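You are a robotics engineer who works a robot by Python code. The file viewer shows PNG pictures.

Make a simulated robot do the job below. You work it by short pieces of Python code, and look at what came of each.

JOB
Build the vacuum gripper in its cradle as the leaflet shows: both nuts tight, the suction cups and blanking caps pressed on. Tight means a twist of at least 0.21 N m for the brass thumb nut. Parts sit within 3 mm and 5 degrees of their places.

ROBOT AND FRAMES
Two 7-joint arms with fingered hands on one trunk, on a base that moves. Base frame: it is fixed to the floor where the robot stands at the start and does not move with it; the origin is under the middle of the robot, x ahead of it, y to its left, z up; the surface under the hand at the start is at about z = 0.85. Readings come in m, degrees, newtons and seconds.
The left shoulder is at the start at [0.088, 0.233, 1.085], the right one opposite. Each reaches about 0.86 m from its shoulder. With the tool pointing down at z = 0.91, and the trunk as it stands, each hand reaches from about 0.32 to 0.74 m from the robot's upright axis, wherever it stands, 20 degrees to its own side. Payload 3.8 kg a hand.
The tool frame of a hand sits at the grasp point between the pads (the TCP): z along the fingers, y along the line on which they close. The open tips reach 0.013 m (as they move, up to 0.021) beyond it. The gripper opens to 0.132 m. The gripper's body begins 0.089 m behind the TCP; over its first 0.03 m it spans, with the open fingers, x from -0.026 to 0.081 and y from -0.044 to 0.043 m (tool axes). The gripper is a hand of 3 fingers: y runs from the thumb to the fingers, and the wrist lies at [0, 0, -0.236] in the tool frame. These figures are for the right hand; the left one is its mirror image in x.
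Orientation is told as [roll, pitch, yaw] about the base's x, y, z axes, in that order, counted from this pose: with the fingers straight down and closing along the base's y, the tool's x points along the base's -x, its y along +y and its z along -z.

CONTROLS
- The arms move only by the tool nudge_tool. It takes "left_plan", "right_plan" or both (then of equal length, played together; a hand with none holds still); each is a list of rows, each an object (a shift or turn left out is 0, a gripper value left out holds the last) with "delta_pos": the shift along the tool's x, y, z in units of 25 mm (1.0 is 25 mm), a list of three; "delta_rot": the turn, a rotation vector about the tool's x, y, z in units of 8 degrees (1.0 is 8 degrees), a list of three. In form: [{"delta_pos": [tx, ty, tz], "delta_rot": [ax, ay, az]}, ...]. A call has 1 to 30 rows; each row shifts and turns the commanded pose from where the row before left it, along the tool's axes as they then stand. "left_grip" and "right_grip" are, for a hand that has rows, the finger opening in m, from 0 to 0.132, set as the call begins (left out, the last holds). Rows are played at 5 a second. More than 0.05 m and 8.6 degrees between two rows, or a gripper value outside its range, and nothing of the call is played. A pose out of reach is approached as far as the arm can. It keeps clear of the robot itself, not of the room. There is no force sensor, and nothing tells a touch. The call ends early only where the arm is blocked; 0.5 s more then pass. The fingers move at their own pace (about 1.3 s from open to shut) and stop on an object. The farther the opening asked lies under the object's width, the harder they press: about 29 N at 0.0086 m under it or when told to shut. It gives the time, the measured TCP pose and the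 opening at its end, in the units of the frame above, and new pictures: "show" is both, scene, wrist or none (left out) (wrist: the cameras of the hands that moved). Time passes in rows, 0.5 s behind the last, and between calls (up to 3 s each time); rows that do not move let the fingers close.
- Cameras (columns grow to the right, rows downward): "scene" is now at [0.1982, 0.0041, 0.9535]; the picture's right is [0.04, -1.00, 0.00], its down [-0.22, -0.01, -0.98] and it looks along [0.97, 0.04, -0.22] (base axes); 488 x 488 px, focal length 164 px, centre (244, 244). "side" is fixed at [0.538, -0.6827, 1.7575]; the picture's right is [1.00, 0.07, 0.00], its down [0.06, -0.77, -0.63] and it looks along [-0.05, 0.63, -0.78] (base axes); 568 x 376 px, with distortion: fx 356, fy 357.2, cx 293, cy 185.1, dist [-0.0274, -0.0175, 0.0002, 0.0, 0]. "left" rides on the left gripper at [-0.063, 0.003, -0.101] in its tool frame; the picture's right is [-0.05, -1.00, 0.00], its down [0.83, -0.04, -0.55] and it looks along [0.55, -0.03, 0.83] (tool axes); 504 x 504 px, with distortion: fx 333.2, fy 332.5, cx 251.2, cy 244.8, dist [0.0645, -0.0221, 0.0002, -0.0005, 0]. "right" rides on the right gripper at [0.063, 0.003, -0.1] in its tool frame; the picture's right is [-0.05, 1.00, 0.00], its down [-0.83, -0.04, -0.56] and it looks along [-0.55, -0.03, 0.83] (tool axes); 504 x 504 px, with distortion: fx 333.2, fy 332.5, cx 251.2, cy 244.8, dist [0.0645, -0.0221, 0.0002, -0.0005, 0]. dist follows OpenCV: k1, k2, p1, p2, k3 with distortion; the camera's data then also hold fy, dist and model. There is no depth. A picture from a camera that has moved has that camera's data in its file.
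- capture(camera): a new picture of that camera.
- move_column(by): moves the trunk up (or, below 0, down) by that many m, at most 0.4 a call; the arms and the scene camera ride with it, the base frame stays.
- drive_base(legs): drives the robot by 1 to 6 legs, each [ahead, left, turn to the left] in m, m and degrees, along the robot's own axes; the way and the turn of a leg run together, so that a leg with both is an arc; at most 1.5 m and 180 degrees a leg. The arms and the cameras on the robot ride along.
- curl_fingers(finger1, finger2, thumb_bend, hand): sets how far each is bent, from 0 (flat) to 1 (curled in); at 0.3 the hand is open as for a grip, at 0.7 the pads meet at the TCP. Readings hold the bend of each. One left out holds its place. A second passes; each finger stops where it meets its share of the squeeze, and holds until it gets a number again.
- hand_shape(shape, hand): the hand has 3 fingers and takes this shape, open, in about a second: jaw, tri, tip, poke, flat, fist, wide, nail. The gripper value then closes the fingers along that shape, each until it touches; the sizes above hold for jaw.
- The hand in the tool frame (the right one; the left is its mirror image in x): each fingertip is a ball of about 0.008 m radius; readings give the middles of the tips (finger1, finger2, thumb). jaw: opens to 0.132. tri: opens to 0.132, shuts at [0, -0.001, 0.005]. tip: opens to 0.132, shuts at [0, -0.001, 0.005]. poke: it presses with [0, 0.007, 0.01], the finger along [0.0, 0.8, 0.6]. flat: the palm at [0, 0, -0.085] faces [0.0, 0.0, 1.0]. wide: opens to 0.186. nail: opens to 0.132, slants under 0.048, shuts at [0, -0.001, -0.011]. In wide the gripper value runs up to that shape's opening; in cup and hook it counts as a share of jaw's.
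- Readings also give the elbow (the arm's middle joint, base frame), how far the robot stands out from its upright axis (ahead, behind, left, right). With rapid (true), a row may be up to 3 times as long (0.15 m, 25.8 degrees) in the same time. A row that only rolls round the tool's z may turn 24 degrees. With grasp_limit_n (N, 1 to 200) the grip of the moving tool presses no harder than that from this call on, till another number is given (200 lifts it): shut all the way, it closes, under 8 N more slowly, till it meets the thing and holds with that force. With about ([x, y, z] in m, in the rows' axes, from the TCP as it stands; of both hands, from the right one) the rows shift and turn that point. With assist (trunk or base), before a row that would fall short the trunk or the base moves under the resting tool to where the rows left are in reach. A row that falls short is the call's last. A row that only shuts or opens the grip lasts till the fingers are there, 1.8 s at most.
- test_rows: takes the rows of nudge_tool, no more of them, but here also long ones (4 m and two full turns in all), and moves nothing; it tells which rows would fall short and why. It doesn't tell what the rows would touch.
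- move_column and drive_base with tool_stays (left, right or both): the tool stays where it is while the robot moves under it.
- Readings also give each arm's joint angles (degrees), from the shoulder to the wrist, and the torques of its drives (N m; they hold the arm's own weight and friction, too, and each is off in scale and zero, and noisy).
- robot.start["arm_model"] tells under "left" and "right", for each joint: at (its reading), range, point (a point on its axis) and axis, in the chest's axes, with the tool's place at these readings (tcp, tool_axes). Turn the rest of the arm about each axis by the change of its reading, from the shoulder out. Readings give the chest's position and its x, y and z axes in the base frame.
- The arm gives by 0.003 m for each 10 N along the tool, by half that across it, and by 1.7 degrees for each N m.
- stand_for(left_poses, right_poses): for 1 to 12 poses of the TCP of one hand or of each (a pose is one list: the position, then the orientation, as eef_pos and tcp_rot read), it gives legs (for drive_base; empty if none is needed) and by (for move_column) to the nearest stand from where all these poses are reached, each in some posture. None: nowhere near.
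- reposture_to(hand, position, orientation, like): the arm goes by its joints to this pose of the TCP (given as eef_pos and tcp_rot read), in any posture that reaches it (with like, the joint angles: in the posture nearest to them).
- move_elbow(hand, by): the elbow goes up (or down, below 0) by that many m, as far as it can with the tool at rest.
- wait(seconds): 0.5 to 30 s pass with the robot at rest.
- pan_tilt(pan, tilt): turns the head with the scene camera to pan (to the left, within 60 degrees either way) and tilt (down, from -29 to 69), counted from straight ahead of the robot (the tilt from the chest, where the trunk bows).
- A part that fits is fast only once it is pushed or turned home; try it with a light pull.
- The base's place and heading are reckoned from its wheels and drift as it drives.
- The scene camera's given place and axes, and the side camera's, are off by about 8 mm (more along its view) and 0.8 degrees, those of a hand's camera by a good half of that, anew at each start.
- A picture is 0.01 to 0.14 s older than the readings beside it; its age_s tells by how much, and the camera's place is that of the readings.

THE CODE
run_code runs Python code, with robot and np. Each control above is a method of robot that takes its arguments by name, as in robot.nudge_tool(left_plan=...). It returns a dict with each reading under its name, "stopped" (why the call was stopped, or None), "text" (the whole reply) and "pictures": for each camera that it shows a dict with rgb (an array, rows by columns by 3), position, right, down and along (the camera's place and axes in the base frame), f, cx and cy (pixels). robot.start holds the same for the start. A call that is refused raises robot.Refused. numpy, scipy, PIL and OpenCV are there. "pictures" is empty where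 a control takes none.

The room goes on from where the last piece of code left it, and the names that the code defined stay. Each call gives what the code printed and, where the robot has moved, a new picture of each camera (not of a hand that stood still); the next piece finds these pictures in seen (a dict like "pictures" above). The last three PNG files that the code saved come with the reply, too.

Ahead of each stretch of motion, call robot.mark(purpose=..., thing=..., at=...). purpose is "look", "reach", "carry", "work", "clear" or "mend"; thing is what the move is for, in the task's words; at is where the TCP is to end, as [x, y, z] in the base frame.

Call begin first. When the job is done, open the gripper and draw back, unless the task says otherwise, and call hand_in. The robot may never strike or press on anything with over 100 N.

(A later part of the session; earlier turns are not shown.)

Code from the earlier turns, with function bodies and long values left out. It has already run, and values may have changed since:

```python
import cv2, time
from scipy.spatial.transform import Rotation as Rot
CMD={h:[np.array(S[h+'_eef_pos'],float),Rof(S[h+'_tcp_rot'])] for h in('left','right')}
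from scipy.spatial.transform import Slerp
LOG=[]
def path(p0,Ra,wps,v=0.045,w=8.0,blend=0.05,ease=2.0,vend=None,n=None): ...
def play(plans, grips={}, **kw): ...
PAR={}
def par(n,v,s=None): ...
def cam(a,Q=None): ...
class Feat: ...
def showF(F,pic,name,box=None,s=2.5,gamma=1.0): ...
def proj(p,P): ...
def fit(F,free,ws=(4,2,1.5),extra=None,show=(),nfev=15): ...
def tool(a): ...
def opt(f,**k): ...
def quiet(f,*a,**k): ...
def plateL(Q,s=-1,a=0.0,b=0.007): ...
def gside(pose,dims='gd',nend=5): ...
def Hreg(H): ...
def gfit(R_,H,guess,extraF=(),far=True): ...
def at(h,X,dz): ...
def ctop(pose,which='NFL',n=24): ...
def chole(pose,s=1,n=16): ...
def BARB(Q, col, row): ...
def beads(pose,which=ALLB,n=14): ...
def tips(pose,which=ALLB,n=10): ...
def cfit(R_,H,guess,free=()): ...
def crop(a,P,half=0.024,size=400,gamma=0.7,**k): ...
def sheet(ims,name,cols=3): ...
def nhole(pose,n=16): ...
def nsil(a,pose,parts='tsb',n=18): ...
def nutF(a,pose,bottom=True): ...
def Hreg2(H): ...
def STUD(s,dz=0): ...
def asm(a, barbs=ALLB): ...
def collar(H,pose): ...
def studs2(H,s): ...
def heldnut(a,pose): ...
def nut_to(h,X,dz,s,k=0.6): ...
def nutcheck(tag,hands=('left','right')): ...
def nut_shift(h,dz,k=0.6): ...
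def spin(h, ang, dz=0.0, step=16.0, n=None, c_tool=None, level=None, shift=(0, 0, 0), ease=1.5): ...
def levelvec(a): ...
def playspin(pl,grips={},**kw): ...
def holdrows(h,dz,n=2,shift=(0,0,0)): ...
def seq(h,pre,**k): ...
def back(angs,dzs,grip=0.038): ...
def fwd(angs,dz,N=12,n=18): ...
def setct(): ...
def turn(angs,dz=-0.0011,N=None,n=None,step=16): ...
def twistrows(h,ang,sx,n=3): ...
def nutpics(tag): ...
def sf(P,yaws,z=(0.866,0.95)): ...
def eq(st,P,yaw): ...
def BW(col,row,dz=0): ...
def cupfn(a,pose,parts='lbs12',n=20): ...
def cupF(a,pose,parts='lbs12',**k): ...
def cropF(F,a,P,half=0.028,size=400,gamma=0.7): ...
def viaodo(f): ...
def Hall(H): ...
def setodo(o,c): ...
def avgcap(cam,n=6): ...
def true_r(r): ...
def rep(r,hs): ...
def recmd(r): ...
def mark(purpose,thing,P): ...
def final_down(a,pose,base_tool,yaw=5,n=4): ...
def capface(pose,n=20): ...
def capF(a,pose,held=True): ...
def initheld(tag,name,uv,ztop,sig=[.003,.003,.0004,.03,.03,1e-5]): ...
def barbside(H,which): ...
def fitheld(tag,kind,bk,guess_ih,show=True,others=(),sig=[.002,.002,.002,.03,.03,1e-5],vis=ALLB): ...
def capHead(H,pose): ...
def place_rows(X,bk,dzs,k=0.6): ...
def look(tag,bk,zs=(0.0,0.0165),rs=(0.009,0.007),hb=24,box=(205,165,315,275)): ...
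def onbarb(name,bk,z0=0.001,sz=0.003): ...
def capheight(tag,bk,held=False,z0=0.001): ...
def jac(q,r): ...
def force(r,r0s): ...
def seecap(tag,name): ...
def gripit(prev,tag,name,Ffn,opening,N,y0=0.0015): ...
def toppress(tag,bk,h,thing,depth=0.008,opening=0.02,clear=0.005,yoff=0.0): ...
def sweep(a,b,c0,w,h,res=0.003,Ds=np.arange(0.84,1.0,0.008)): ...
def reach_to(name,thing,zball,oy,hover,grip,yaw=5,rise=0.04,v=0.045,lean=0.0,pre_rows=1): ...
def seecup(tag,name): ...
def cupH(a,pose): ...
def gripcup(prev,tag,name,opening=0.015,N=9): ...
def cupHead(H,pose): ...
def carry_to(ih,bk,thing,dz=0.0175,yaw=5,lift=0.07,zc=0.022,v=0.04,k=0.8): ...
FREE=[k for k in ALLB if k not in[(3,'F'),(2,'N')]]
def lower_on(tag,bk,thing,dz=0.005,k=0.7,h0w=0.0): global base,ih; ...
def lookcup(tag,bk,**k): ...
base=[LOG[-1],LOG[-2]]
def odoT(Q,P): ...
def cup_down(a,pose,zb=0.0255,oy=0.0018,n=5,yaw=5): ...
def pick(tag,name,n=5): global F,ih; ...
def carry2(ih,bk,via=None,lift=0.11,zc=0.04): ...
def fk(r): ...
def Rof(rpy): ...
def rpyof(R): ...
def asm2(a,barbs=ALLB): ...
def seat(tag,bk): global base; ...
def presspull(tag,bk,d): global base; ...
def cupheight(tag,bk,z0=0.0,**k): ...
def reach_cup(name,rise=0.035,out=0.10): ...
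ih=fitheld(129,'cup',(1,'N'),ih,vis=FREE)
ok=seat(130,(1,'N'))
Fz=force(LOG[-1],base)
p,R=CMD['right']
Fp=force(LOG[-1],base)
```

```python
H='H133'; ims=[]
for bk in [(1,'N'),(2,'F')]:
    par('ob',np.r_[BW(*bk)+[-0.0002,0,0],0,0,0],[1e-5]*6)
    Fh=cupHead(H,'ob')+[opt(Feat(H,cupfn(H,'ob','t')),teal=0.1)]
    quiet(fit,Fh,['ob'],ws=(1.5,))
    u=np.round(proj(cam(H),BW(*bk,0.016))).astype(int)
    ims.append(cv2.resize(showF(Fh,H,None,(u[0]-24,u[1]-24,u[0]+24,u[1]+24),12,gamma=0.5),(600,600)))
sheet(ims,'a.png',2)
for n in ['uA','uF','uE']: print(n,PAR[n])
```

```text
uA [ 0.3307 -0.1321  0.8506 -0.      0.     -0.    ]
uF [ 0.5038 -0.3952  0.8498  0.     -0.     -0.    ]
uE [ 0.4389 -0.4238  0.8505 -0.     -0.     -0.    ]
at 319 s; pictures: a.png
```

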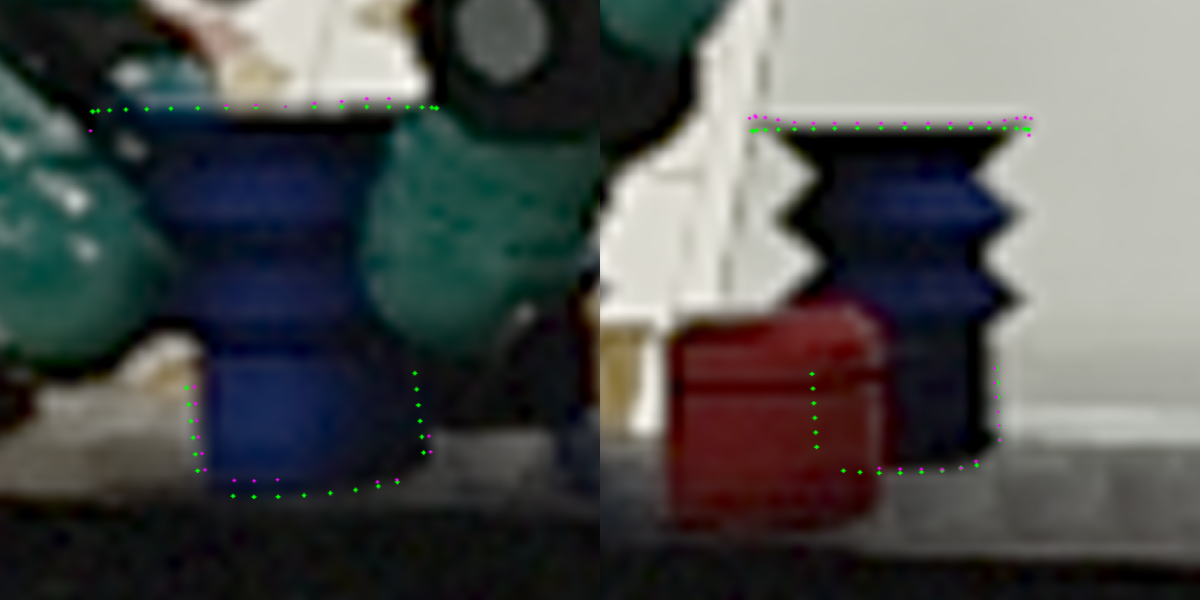

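```python
for k in ['nut','nh','nL','nR','hnl','hnr','stud','cs']: print(k,PAR[k])
t,Q=tool('R133'); print(t)
for tp in [[0.0122,0.022,0.0053],[-0.0117,0.022,0.0047],[0,-0.024,0.0034]]:
    print(t+Q@np.array(tp))
```

```text
nut [0.0138 0.0118 0.0137 0.0125]
nh [0.0048]
nL [ 0.3624  0.4826  0.8538  0.      0.     -0.    ]
nR [ 0.3504 -0.3426  0.8535  0.      0.      0.    ]
hnl [ 0.3505  0.2151  0.9174 -0.0098 -0.     -0.    ]
hnr [ 0.3718 -0.0242  0.9216  0.0299  0.0022 -0.    ]
stud [0.0039 0.1183 0.0349 0.003  0.0305]
cs [0.3618 0.0936 0.9175 0.0005 0.0025 0.085 ]
[0.3413 0.1566 0.9413]
[0.3272 0.1776 0.9362]
[0.351  0.1796 0.9366]
[0.3433 0.1327 0.9377]
at 319 s; pictures: none, as the robot has not moved
```

```python
reach_cup('uA')
seecup(134,'uA')
```

```text
t=322.6 right pos [0.3307, -0.134, 0.9034] rot [0.0, 0.1, 4.98] gap 0.0281 err mm [-0.7 -1.1  0.9] deg [-0.1  0.1 -0. ]
   q [112.6, 69.4, -66.7, 139.7, 103.4, -89.4, 1.3] tau [9.88, 3.34, 5.06, -0.85, -0.16, 0.13, 0.05] bend [0.61, 0.61, 0.62] tips [[0.0118, 0.0222, 0.0052], [-0.0125, 0.023, 0.0055], [0.0, -0.0242, 0.004]]
uA [ 330.75 -130.73  850.89    0.     -0.      0.  ] sd [0.19 0.07 0.35 0.   0.   0.  ]
{'R134': (25, 0.14)}
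base in tool [-0.372   3.1592 52.8021]
at 323 s; pictures: scene, right, side, a.png
```

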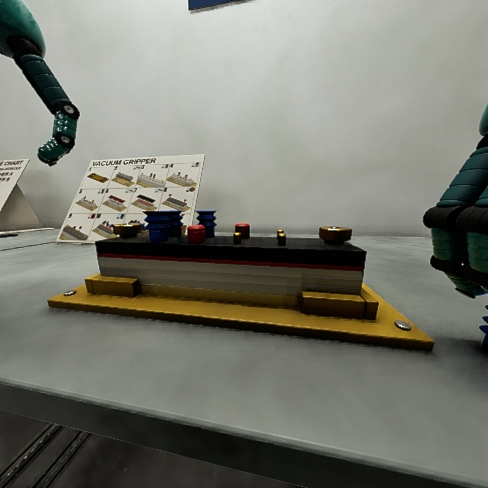

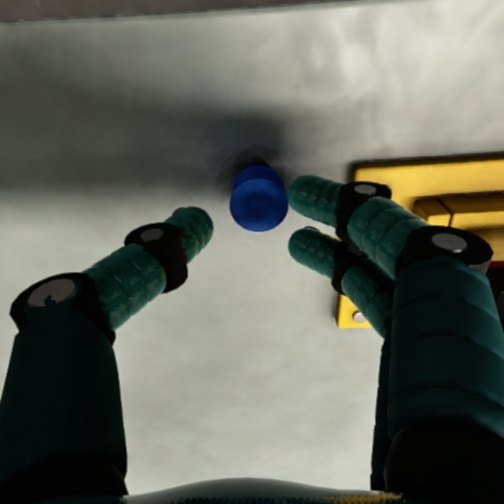

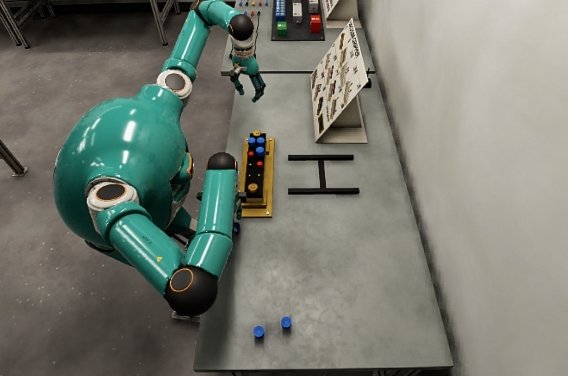

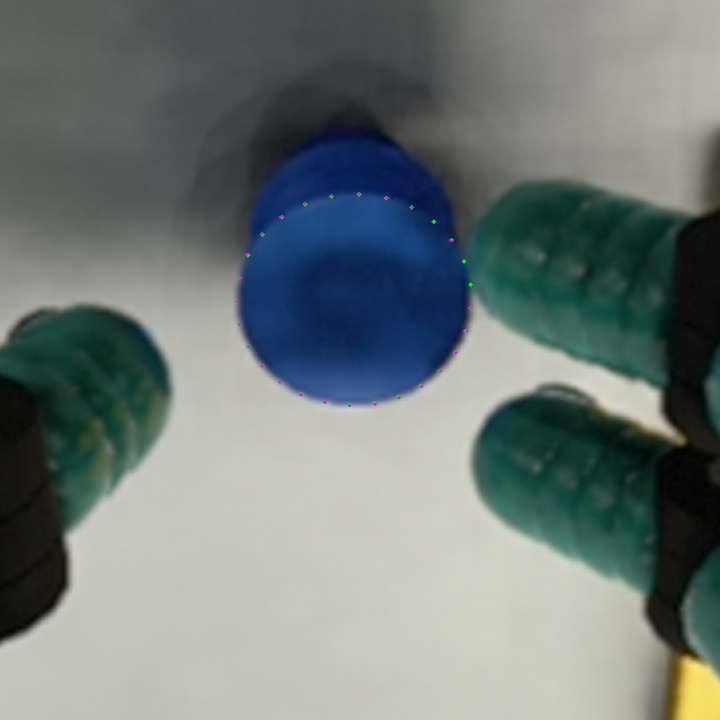

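```python
pick(134,'uA')
```

```text
move [  0.1005   1.4151 -22.6004]
t=323.9 right pos [0.3302, -0.132, 0.8794] rot [0.0, 0.1, 4.88] gap 0.0281 err mm [-1.3 -0.6 -0.5] deg [-0.1  0.3 -0.2]
   q [111.0, 68.5, -69.9, 140.4, 99.1, -87.3, 2.1] tau [9.9, 2.97, 4.91, -0.62, -0.16, 0.19, -0.05] bend [0.61, 0.61, 0.62] tips [[0.0118, 0.0222, 0.0052], [-0.0125, 0.023, 0.0055], [0.0, -0.0242, 0.004]]
cup base in tool [ 0.3093  1.9087 29.3867]
t=325.1 right pos [0.3301, -0.1319, 0.8793] rot [0.0, 0.1, 4.98] gap 0.0174 err mm [-1.4 -0.5 -0.6] deg [-0.1  0.3 -0.1]
   q [111.0, 68.5, -69.9, 140.4, 99.1, -87.2, 2.1] tau [10.4, 3.37, 5.36, -0.64, -0.08, 0.09, 0.01] bend [0.65, 0.64, 0.65] tips [[0.012, 0.0157, 0.0052], [-0.0119, 0.0173, 0.004], [0.0001, -0.0165, 0.0044]]
held [ 330.99 -130.8   851.48   -1.58    0.21    0.  ] sd [0.23 0.2  0.28 0.39 0.29 0.  ]
{'R136': (52, 0.24)}
in hand [ 0.0694  1.8113 28.8049] [-0.0044  0.0274 -0.9996]
at 325 s; pictures: scene, right, side, b.png
```

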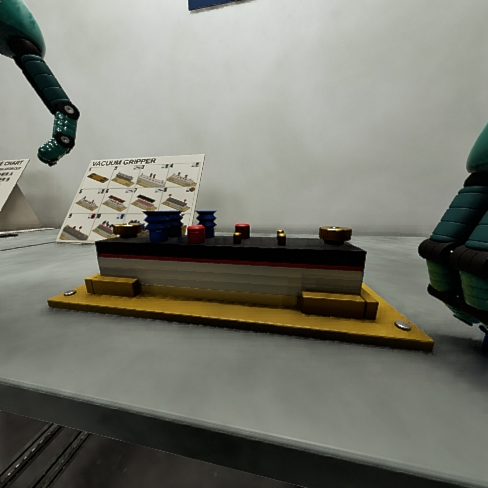

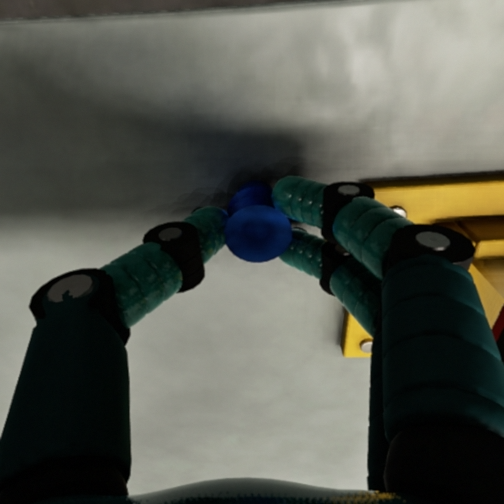

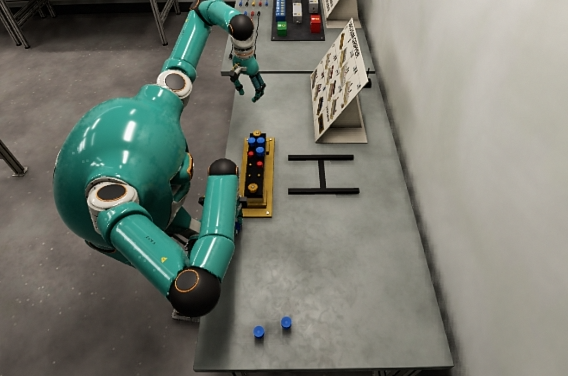

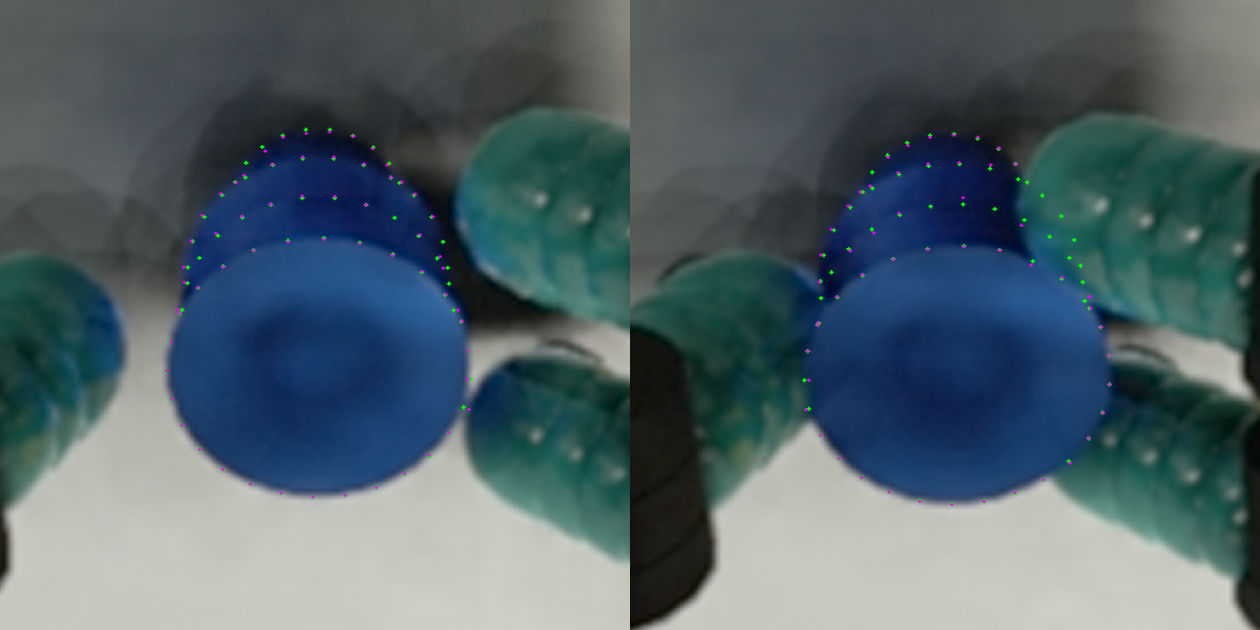

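```python
carry2(ih,(4,'F'),lift=0.112,zc=0.028)
FREE.remove((4,'F'))
ih=fitheld(137,'cup',(4,'F'),ih,vis=FREE)
```

```text
t=327.7 right pos [0.3821, 0.0278, 0.9654] rot [1.2, -0.1, 4.88] gap 0.0171 err mm [-1.1  0.4  0.9] deg [-0.1  0.1 -0.1]
   q [128.0, 41.1, -70.0, 109.5, 107.2, -92.6, 3.1] tau [13.13, 3.71, 6.42, -1.57, -0.12, 0.17, 0.0] bend [0.65, 0.65, 0.65] tips [[0.012, 0.0157, 0.0052], [-0.0119, 0.0173, 0.004], [0.0001, -0.0165, 0.0044]]
hand only [-0.   0.2 19.4] both [ 0.5  0.2 18.4] tilt [0.1 0.5] in hand [-0.4  1.8 29.3] [-0.006  0.019 -1.   ] E [-0.5  0.6  0.5]
at 328 s; pictures: scene, right, side, a.png
```

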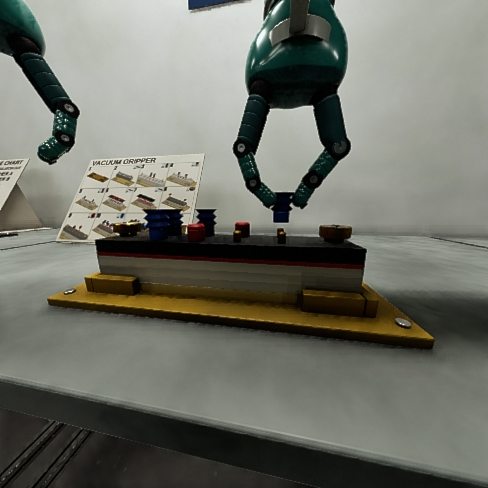

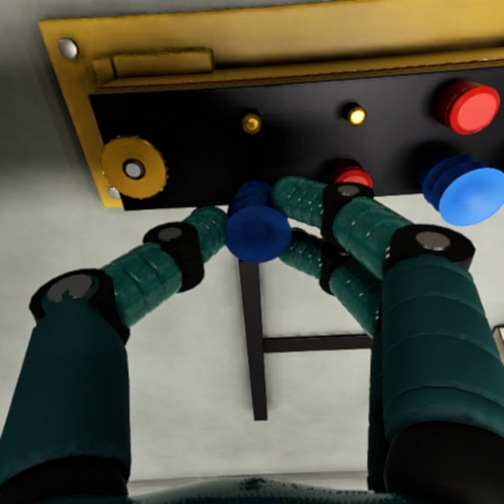

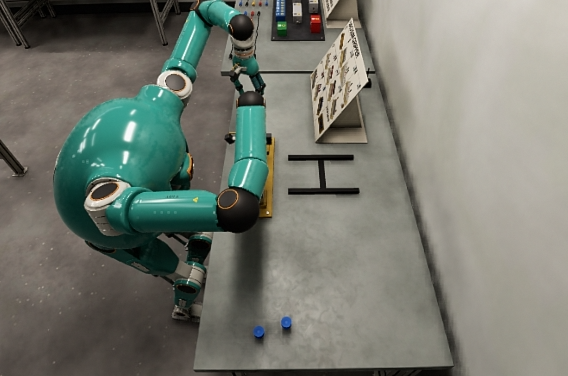

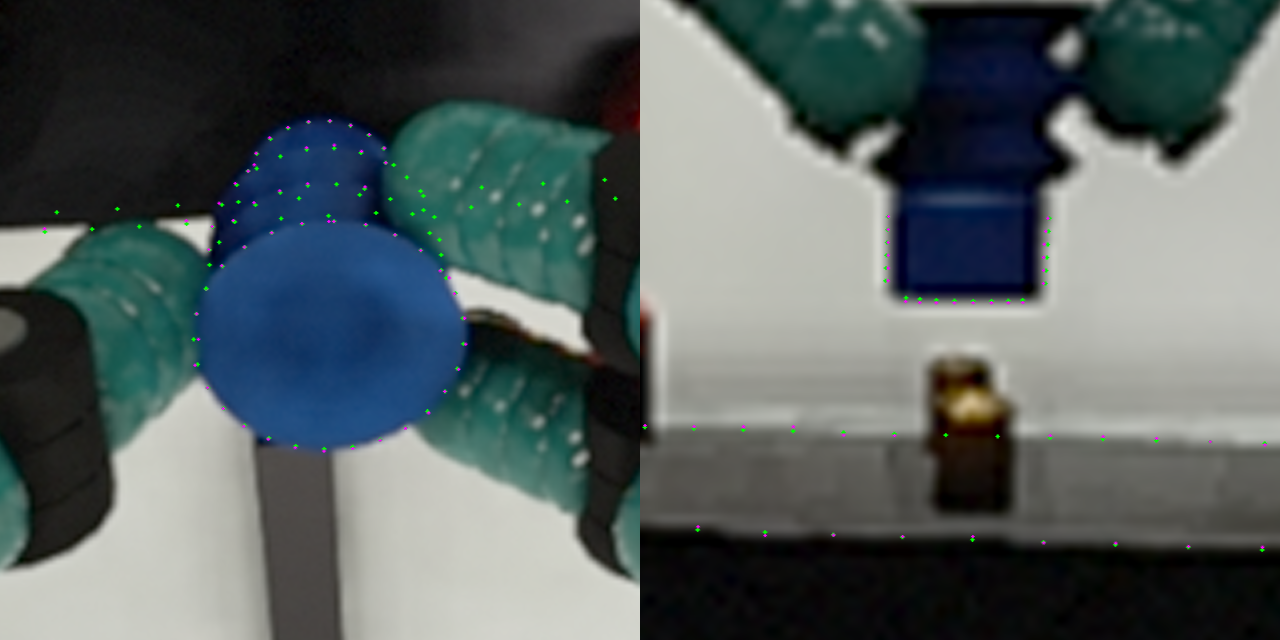

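```python
def presspull(tag,bk,d):
    global base
    p,R=CMD['right']; base=[LOG[-1],LOG[-2]]; Rv=Rof([0.3,-0.2,5]); R2=Slerp([0,1],Rot.from_matrix([R,Rv]))(0.5).as_matrix()
    mark('work','blue suction cup',p-[0,0,0.006])
    play({'right':path(p,R,[(p+[0,0,-d[2]/1000-0.0072],R2)],n=4)},{'right':0.012},grasp_limit_n=14)
    Fz=force(LOG[-1],base); print('press',Fz); lookcup(tag,bk); z1=(PAR['ob'][2]-BW(*bk)[2])*1000
    if z1>1.8 or Fz[2]>-5: print('NOT HOME'); return False
    p,R=CMD['right']; play({'right':path(p,R,[(p+[0,0,0.0036-Fz[2]*0.00045],R)],n=3)})
    Fp=force(LOG[-1],base); print('pull',Fp); lookcup(tag+1,bk); z2=(PAR['ob'][2]-BW(*bk)[2])*1000
    return Fp[2]>2 and z2<z1+0.6
ok=seat(138,(4,'F')); print(ok)
```

```text
t=329.2 right pos [0.3812, 0.0258, 0.9518] rot [1.2, -0.1, 4.88] gap 0.0146 err mm [-1.4 -1.4  0.7] deg [-0.   0.4 -0.1]
   q [126.7, 40.9, -70.8, 110.6, 105.7, -91.6, 3.6] tau [12.85, 4.02, 6.36, -1.12, -0.09, -0.03, -0.02] bend [0.66, 0.66, 0.66] tips [[0.0124, 0.0131, 0.0054], [-0.0121, 0.0149, 0.0036], [0.0002, -0.0132, 0.0025]]
force [-0.1 -0.9 -0.1]
hand only [-0.6 -0.   5.7] both [-0.6 -0.   5.7] tilt [-1.5 -0.1] in hand [-0.2  1.8 28.6] [-0.001  0.047 -0.999] E [0.  0.7 0.1]
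t=330.5 right pos [0.3817, 0.0264, 0.9443] rot [0.9, -0.4, 4.98] gap 0.0142 err mm [-0.9 -0.8  6. ] deg [ 0.2 -0.  -0. ]
   q [125.9, 40.5, -71.5, 111.0, 104.4, -91.1, 4.1] tau [10.52, 2.5, 3.94, -0.4, -0.17, 0.18, -0.01] bend [0.67, 0.67, 0.66] tips [[0.0124, 0.0131, 0.0054], [-0.0116, 0.0142, 0.0036], [-0.0002, -0.014, 0.0029]]
press [ 0.   0.7 -8.3]
139 hand [-0.28  0.24  1.01] both [-0.23  0.24  0.71] [-0.2 -0.1]
t=331.6 right pos [0.3811, 0.0252, 0.9433] rot [0.7, -0.2, 4.88] gap 0.0125 err mm [-1.5 -2.  -2.3] deg [-0.1  0.2 -0.1]
   q [126.1, 40.5, -71.3, 110.8, 104.8, -91.5, 4.0] tau [15.46, 4.44, 7.81, -1.69, -0.04, -0.17, 0.02] bend [0.66, 0.66, 0.67] tips [[0.0124, 0.0131, 0.0054], [-0.0123, 0.0146, 0.0051], [0.0001, -0.0138, 0.0038]]
pull [-0.2 -1.1  6. ]
140 hand [-0.28  0.1   1.36] both [-0.17  0.14  0.76] [-0.2  0. ]
True
at 332 s; pictures: scene, right, side, a.png
```

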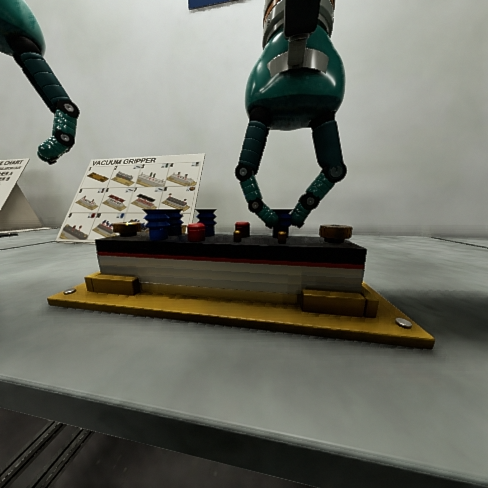

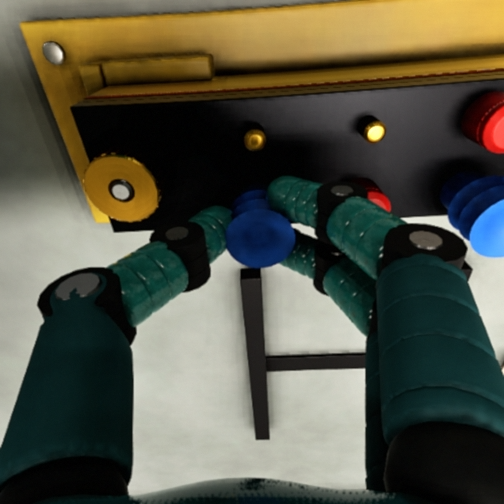

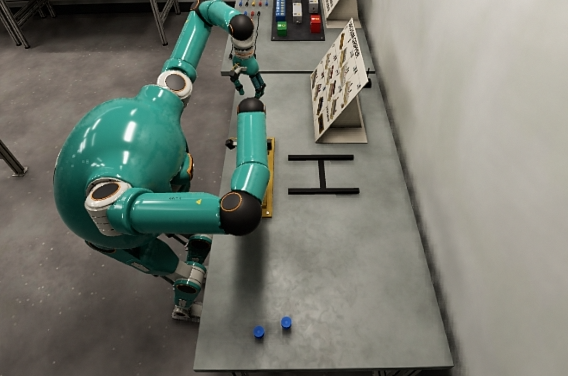

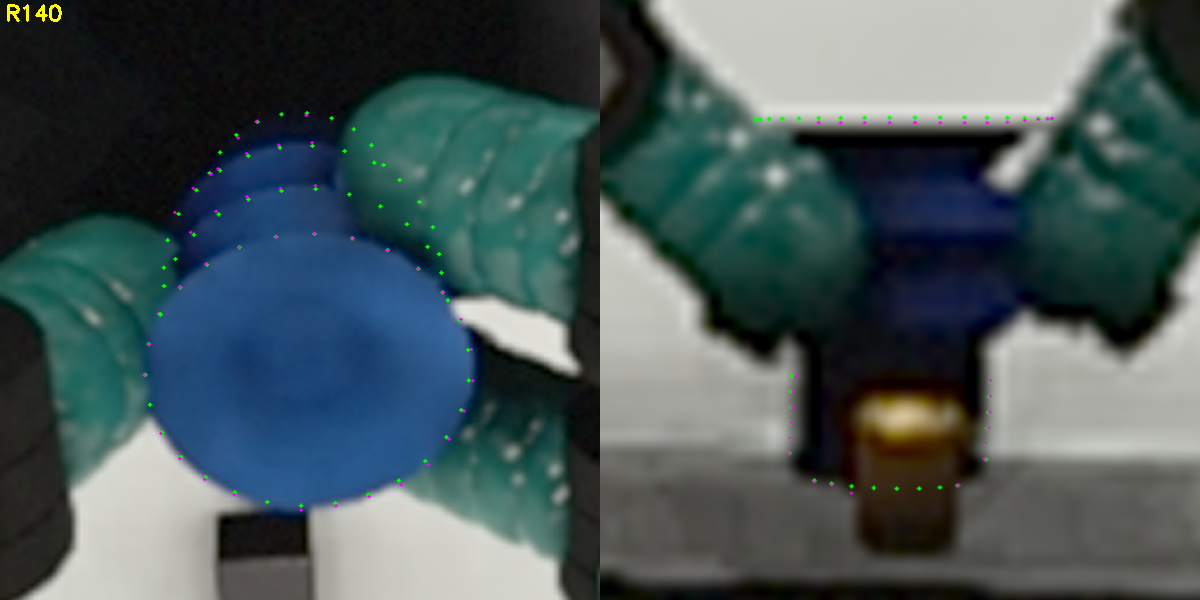

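```python
reach_cup('uE')
seecup(141,'uE')
```

```text
t=335.6 right pos [0.4388, -0.4261, 0.9036] rot [0.0, 0.0, 4.98] gap 0.0287 err mm [-0.7 -1.5  1.1] deg [-0.1 -0.  -0. ]
   q [93.1, 105.9, -65.3, 109.4, 103.9, -85.0, -67.2] tau [6.57, 7.43, 6.58, -1.32, 0.0, 0.12, -0.04] bend [0.61, 0.61, 0.61] tips [[0.0117, 0.0228, 0.0052], [-0.0122, 0.0217, 0.0052], [-0.0002, -0.0235, 0.0047]]
uE [ 438.59 -421.81  850.84    0.     -0.      0.  ] sd [0.2  0.07 0.36 0.   0.   0.  ]
{'R141': (24, 0.09)}
base in tool [ 0.1696  3.7087 52.4794]
at 336 s; pictures: scene, right, side, a.png
```

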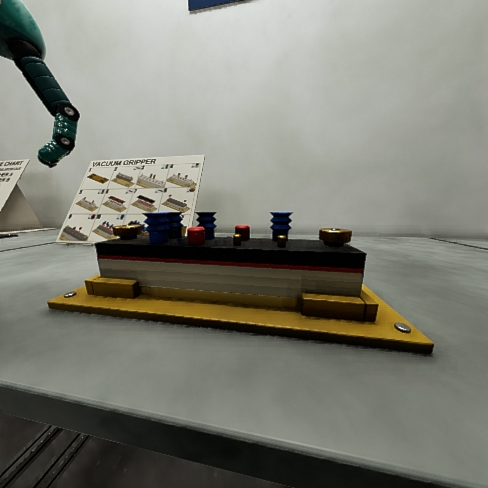

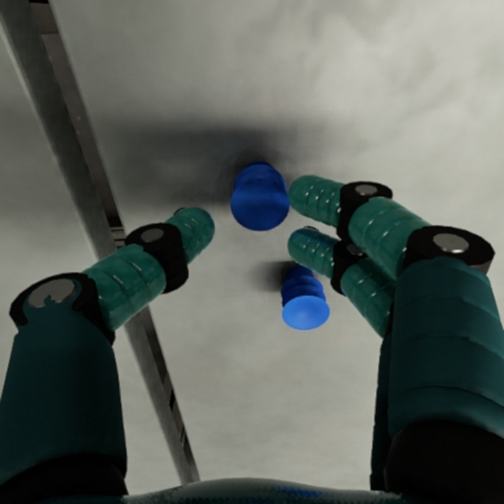

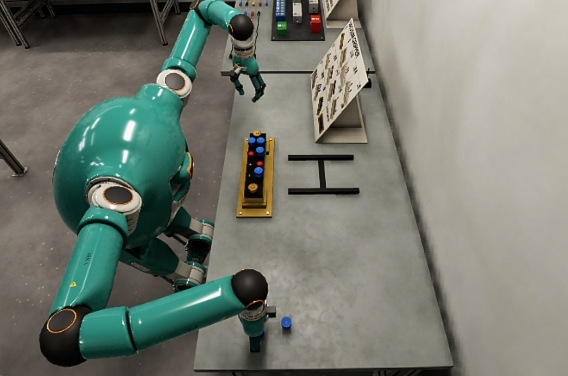

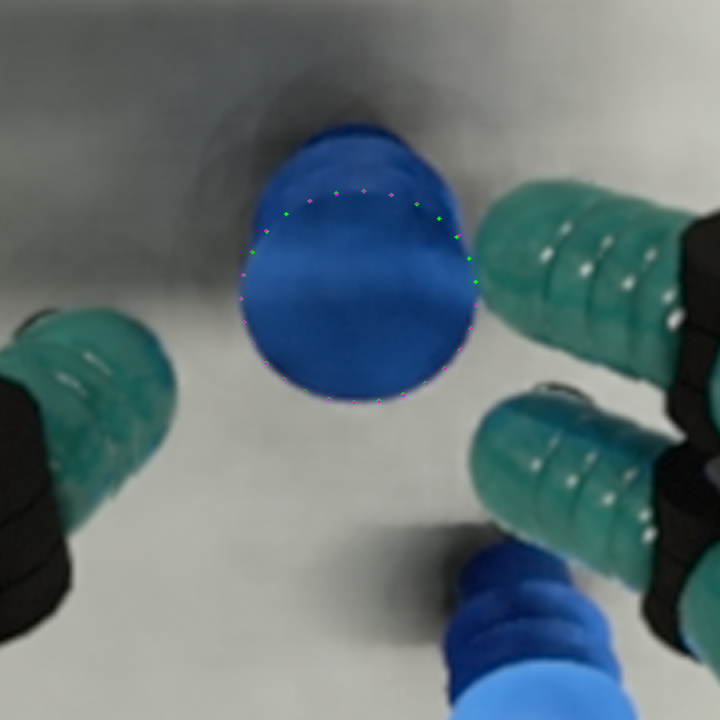

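```python
pick(141,'uE')
```

```text
move [ -0.3695   1.8831 -22.2793]
t=336.9 right pos [0.4387, -0.4239, 0.8817] rot [0.0, -0.1, 4.88] gap 0.0287 err mm [-0.5 -1.2  1.5] deg [-0.1 -0.1 -0.2]
   q [90.9, 105.3, -66.4, 110.4, 102.5, -81.8, -66.4] tau [6.51, 7.2, 6.51, -1.08, -0.11, 0.11, -0.04] bend [0.61, 0.61, 0.61] tips [[0.0117, 0.0228, 0.0052], [-0.0122, 0.0217, 0.0052], [-0.0002, -0.0235, 0.0047]]
cup base in tool [ 0.4095  1.475  30.1426]
t=338.1 right pos [0.4387, -0.424, 0.8819] rot [0.0, -0.1, 4.88] gap 0.0179 err mm [-0.5 -1.3  1.7] deg [-0.1 -0.1 -0.2]
   q [90.9, 105.3, -66.4, 110.4, 102.5, -81.8, -66.5] tau [6.97, 7.55, 6.71, -1.15, -0.08, 0.07, -0.01] bend [0.65, 0.65, 0.65] tips [[0.0121, 0.0165, 0.0049], [-0.0125, 0.0159, 0.0055], [-0.0002, -0.0171, 0.0042]]
held [ 438.48 -422.09  851.39   -1.45    0.06    0.  ] sd [0.22 0.19 0.28 0.39 0.3  0.  ]
{'R143': (51, 0.24)}
in hand [ 0.5431  1.2148 29.5919] [-0.0037  0.0256 -0.9997]
at 338 s; pictures: scene, right, side, b.png
```

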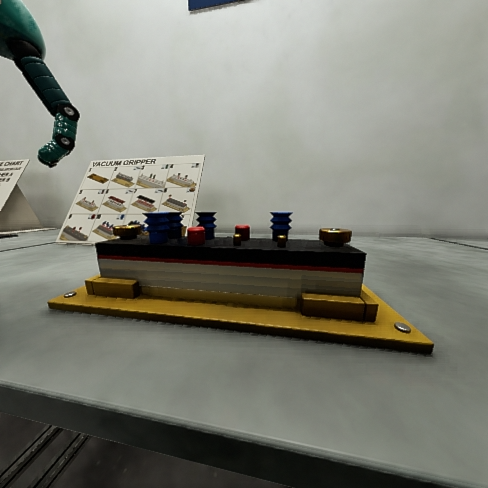

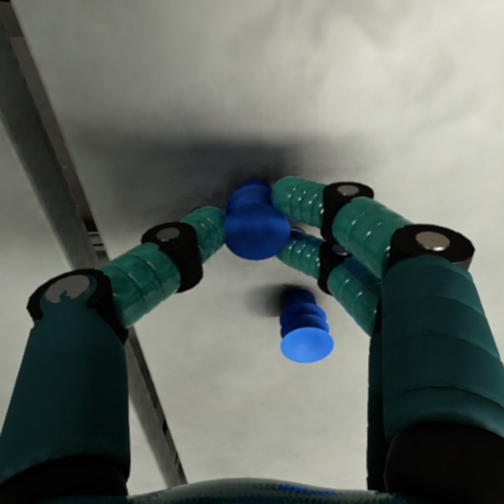

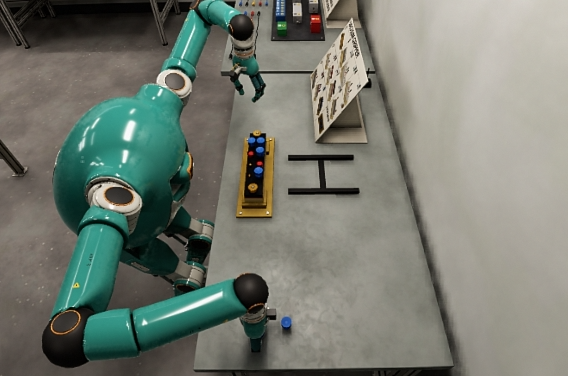

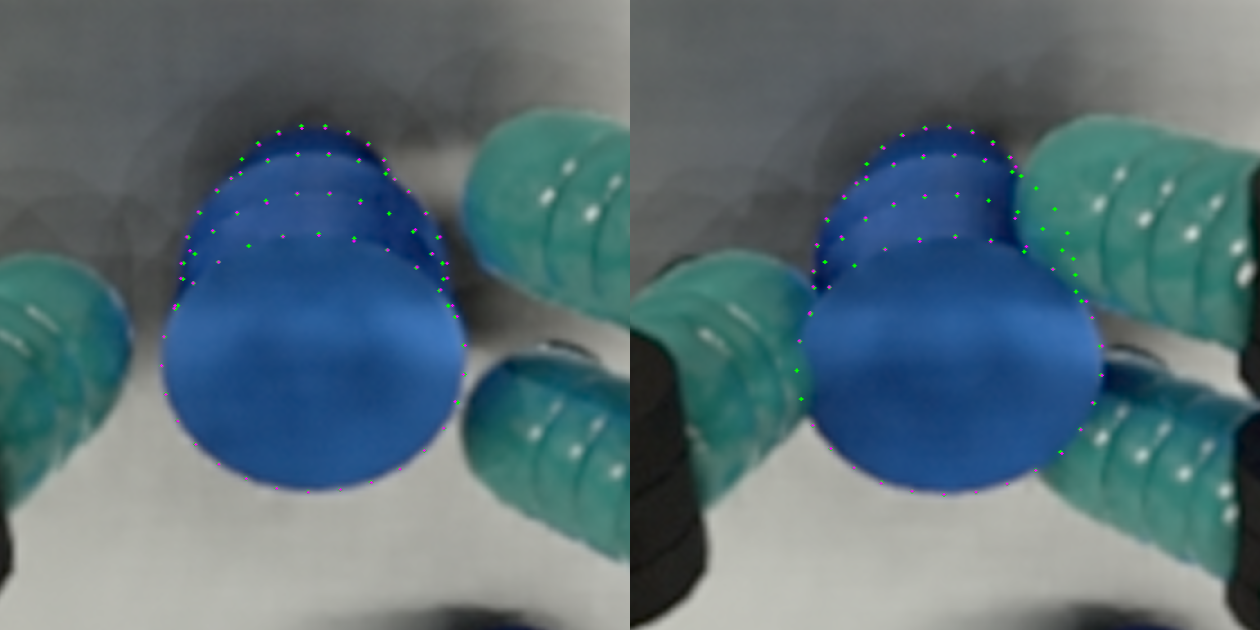

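```python
carry2(ih,(3,'N'),lift=0.112,zc=0.032)
FREE.remove((3,'N'))
ih=fitheld(144,'cup',(3,'N'),ih,vis=FREE)
```

```text
t=342.3 right pos [0.3491, 0.0683, 0.9649] rot [0.9, -0.1, 4.78] gap 0.0176 err mm [-0.6 -1.3 -0.5] deg [-0.3  0.  -0.2]
   q [132.1, 33.7, -71.0, 107.9, 108.5, -90.9, 9.5] tau [12.99, 3.93, 6.5, -2.08, -0.16, 0.15, 0.0] bend [0.65, 0.65, 0.65] tips [[0.0121, 0.0165, 0.0049], [-0.0125, 0.0159, 0.0055], [-0.0002, -0.0171, 0.0042]]
hand only [ 0.7  0.2 19.1] both [ 1.2 -0.2 18.1] tilt [-0.5  0.3] in hand [-0.1  1.2 30.2] [-0.005  0.027 -1.   ] E [-0.5  0.3  0. ]
at 342 s; pictures: scene, right, side, a.png
```

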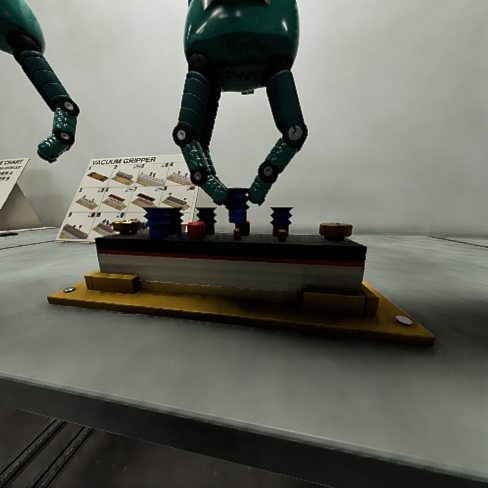

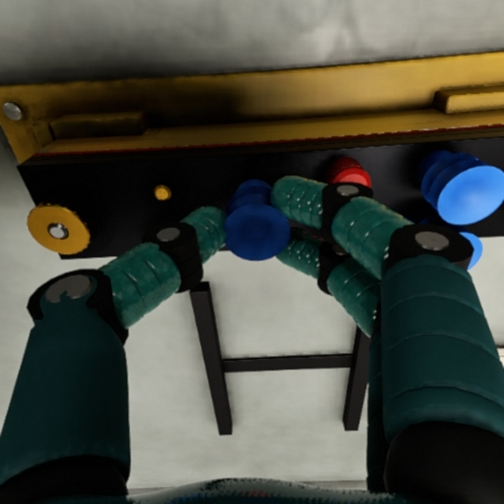

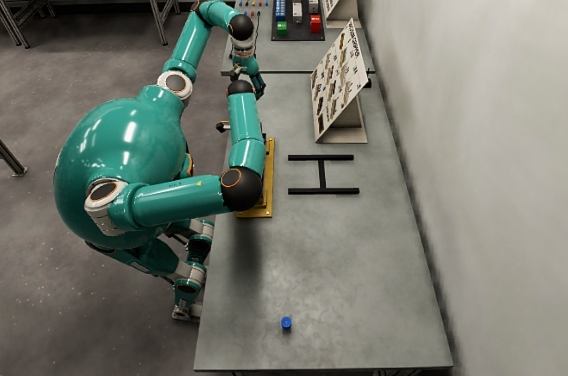

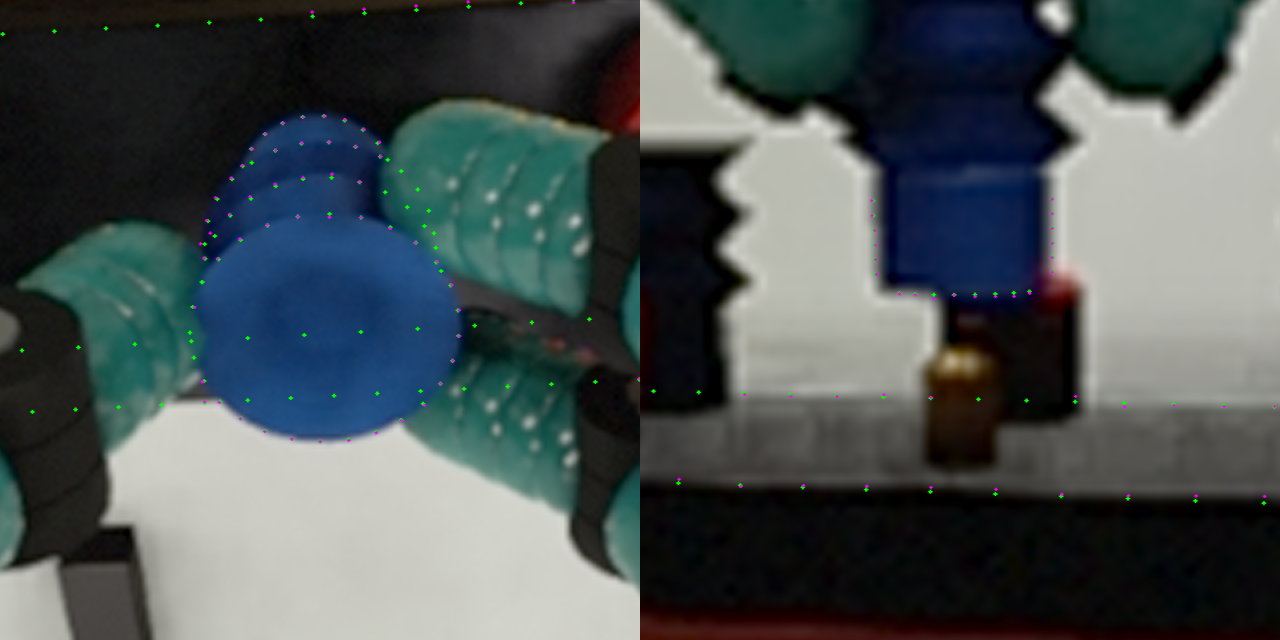

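```python
PAR['held'][0]-=0.0006
ok=seat(145,(3,'N')); print(ok)
```

```text
t=343.8 right pos [0.3477, 0.0687, 0.9526] rot [1.3, 0.0, 4.78] gap 0.0148 err mm [-1.3 -0.9  0.3] deg [-0.3  0.4 -0.2]
   q [130.6, 33.7, -71.7, 109.2, 106.9, -89.5, 10.1] tau [12.98, 4.21, 6.52, -1.22, -0.07, 0.05, 0.02] bend [0.67, 0.67, 0.65] tips [[0.0123, 0.0141, 0.0045], [-0.0123, 0.0139, 0.0056], [0.0004, -0.0137, 0.0033]]
force [-0.5 -0.7  0.1]
hand only [-0.7 -0.1  5.8] both [-0.2 -0.1  4.6] tilt [-1.4  1.3] in hand [ 0.3  0.7 30.3] [-0.024  0.049 -0.999] E [-0.4  0.5  0.3]
t=345.1 right pos [0.3488, 0.0688, 0.9435] rot [1.2, -0.1, 4.98] gap 0.0132 err mm [-0.2 -0.8  3. ] deg [ 0.3  0.2 -0. ]
   q [129.9, 33.3, -72.3, 109.5, 105.9, -89.2, 10.3] tau [10.3, 3.21, 3.69, -1.2, -0.66, 0.0, -0.02] bend [0.67, 0.67, 0.66] tips [[0.0119, 0.0129, 0.0046], [-0.0115, 0.014, 0.0051], [0.0001, -0.0139, 0.0046]]
press [ 2.1  0.4 -9.2]
146 hand [-0.23 -0.11  1.31] both [-0.14 -0.06  0.8 ] [-0.1  0.1]
t=346.2 right pos [0.3491, 0.0688, 0.9486] rot [0.9, -0.1, 4.78] gap 0.0121 err mm [ 0.1 -0.8  0.3] deg [-0.   0.2 -0.2]
   q [130.2, 33.2, -72.0, 109.1, 106.3, -89.7, 10.3] tau [14.54, 5.4, 7.68, -1.55, -0.18, 0.08, 0.03] bend [0.66, 0.67, 0.66] tips [[0.0115, 0.0139, 0.0051], [-0.0115, 0.014, 0.0051], [-0.0001, -0.0152, 0.0036]]
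pull [ 0.2 -0.3  4.4]
147 hand [-0.27  0.4   1.84] both [-0.12  0.22  1.  ] [-0.8  0. ]
True
at 346 s; pictures: scene, right, side, a.png
```

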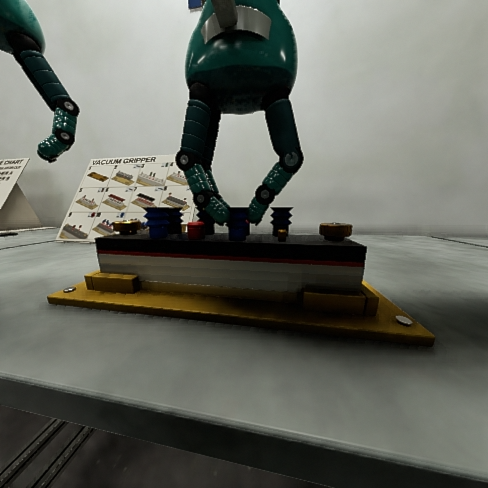

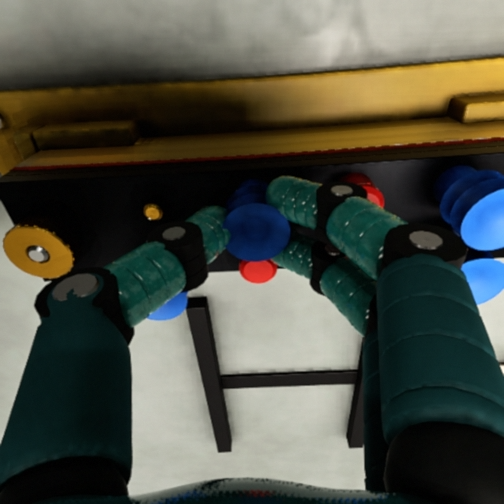

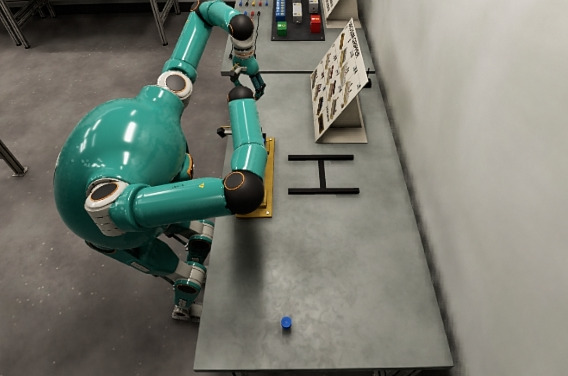

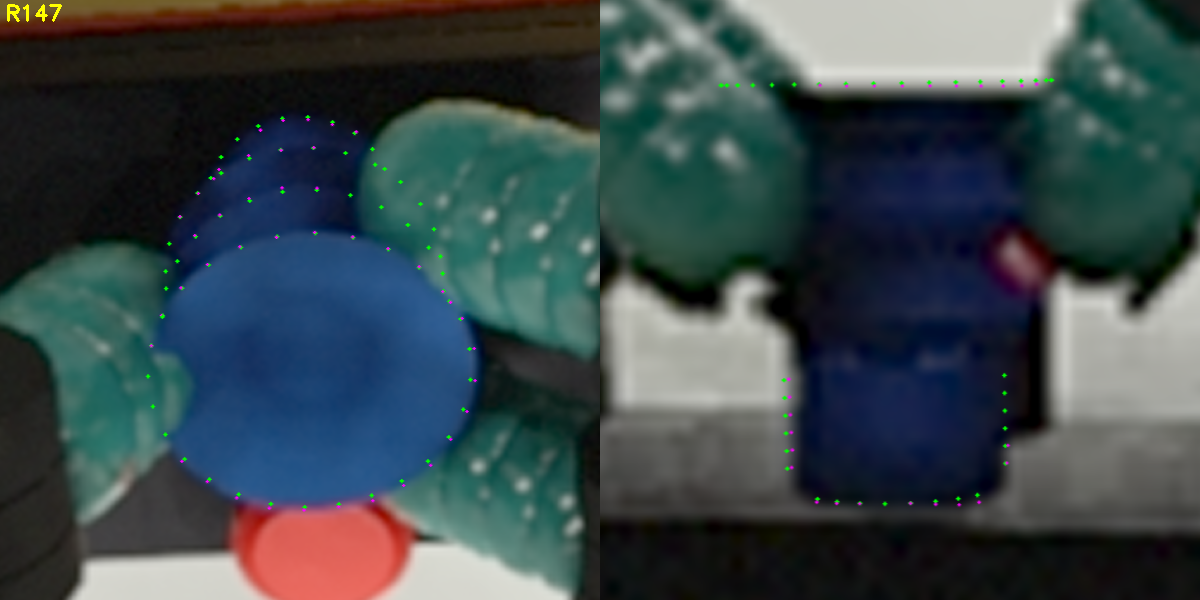

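```python
PAR['uF'][:2]+=[-0.0002,0.0018]
reach_cup('uF',rise=0.03)
seecup(148,'uF')
```

```text
t=350.4 right pos [0.5044, -0.3968, 0.9023] rot [0.1, 0.3, 4.78] gap 0.0277 err mm [ 0.1 -2.6 -0.2] deg [-0.   0.3 -0.2]
   q [102.2, 92.8, -70.4, 97.8, 101.1, -89.5, -65.1] tau [9.44, 5.49, 6.55, -0.81, -0.09, 0.08, -0.01] bend [0.61, 0.61, 0.62] tips [[0.0126, 0.0221, 0.0049], [-0.0124, 0.0228, 0.0048], [-0.0003, -0.0225, 0.0043]]
uF [ 502.75 -395.42  850.5     0.      0.      0.  ] sd [0.2  0.07 0.35 0.   0.   0.  ]
{'R148': (24, 0.07)}
base in tool [ 1.0011  0.5995 52.0959]
at 350 s; pictures: scene, right, side, a.png
```

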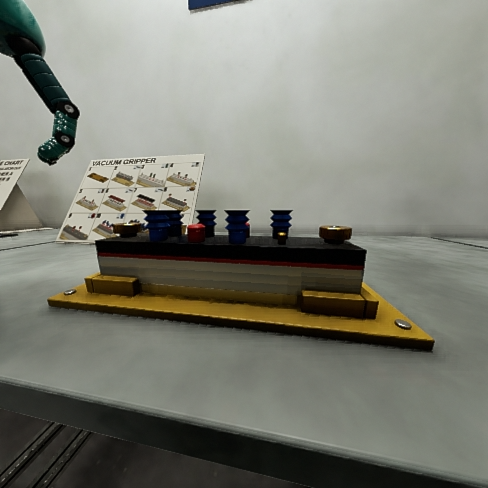

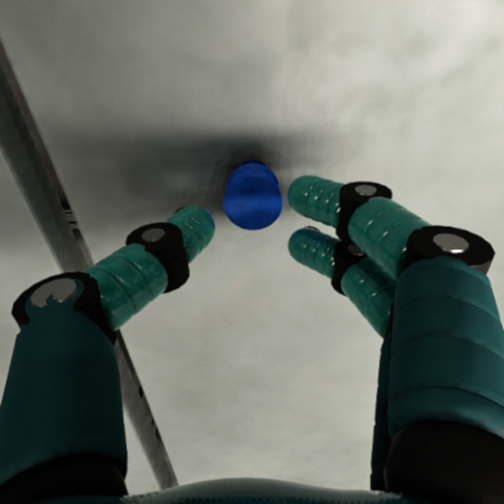

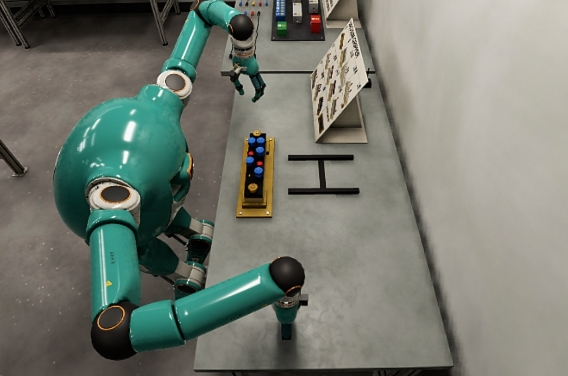

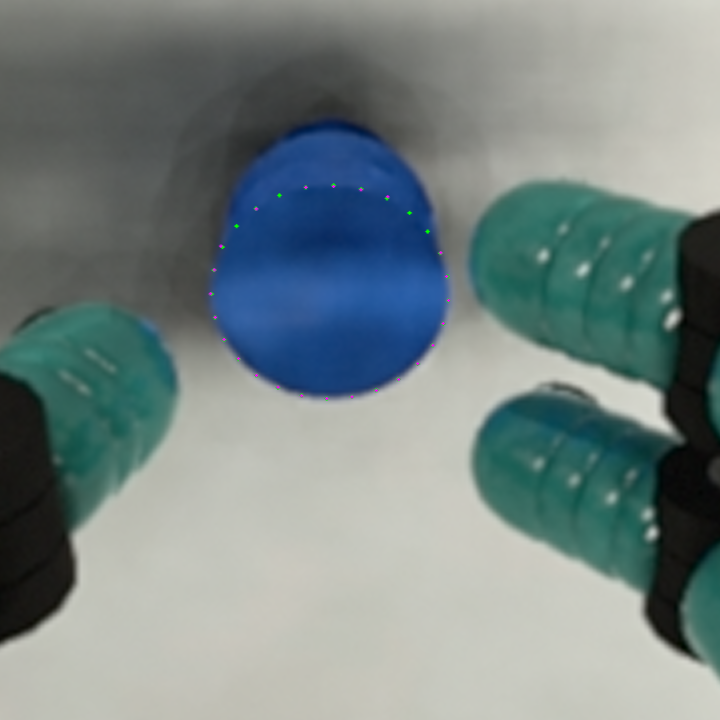

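```python
pick(148,'uF')
```

```text
move [ -1.133   -1.2584 -21.8903]
t=351.7 right pos [0.5017, -0.3962, 0.8816] rot [0.1, -0.2, 5.28] gap 0.0277 err mm [-1.5 -0.7  1. ] deg [0.  0.1 0.1]
   q [99.5, 93.1, -70.9, 99.0, 100.0, -85.9, -65.4] tau [9.39, 6.01, 6.4, -0.4, -0.1, 0.1, 0.03] bend [0.61, 0.61, 0.62] tips [[0.0126, 0.0221, 0.0049], [-0.0124, 0.0228, 0.0048], [-0.0003, -0.0225, 0.0043]]
cup base in tool [ 0.1581  1.5832 30.3048]
t=352.8 right pos [0.5017, -0.3962, 0.8817] rot [0.1, -0.2, 5.28] gap 0.0171 err mm [-1.5 -0.7  1.1] deg [0.  0.1 0.1]
   q [99.5, 93.1, -70.9, 99.1, 100.0, -85.9, -65.4] tau [9.69, 6.45, 6.82, -1.05, -0.08, 0.05, -0.01] bend [0.65, 0.64, 0.65] tips [[0.0118, 0.017, 0.0056], [-0.0118, 0.0182, 0.0052], [-0.0006, -0.016, 0.0043]]
held [ 502.98 -395.37  851.32   -3.02   -0.38    0.  ] sd [0.22 0.19 0.28 0.38 0.3  0.  ]
{'R150': (56, 0.19)}
in hand [-0.0794  1.6153 29.4868] [-0.0015  0.0537 -0.9986]
at 353 s; pictures: scene, right, side, b.png
```

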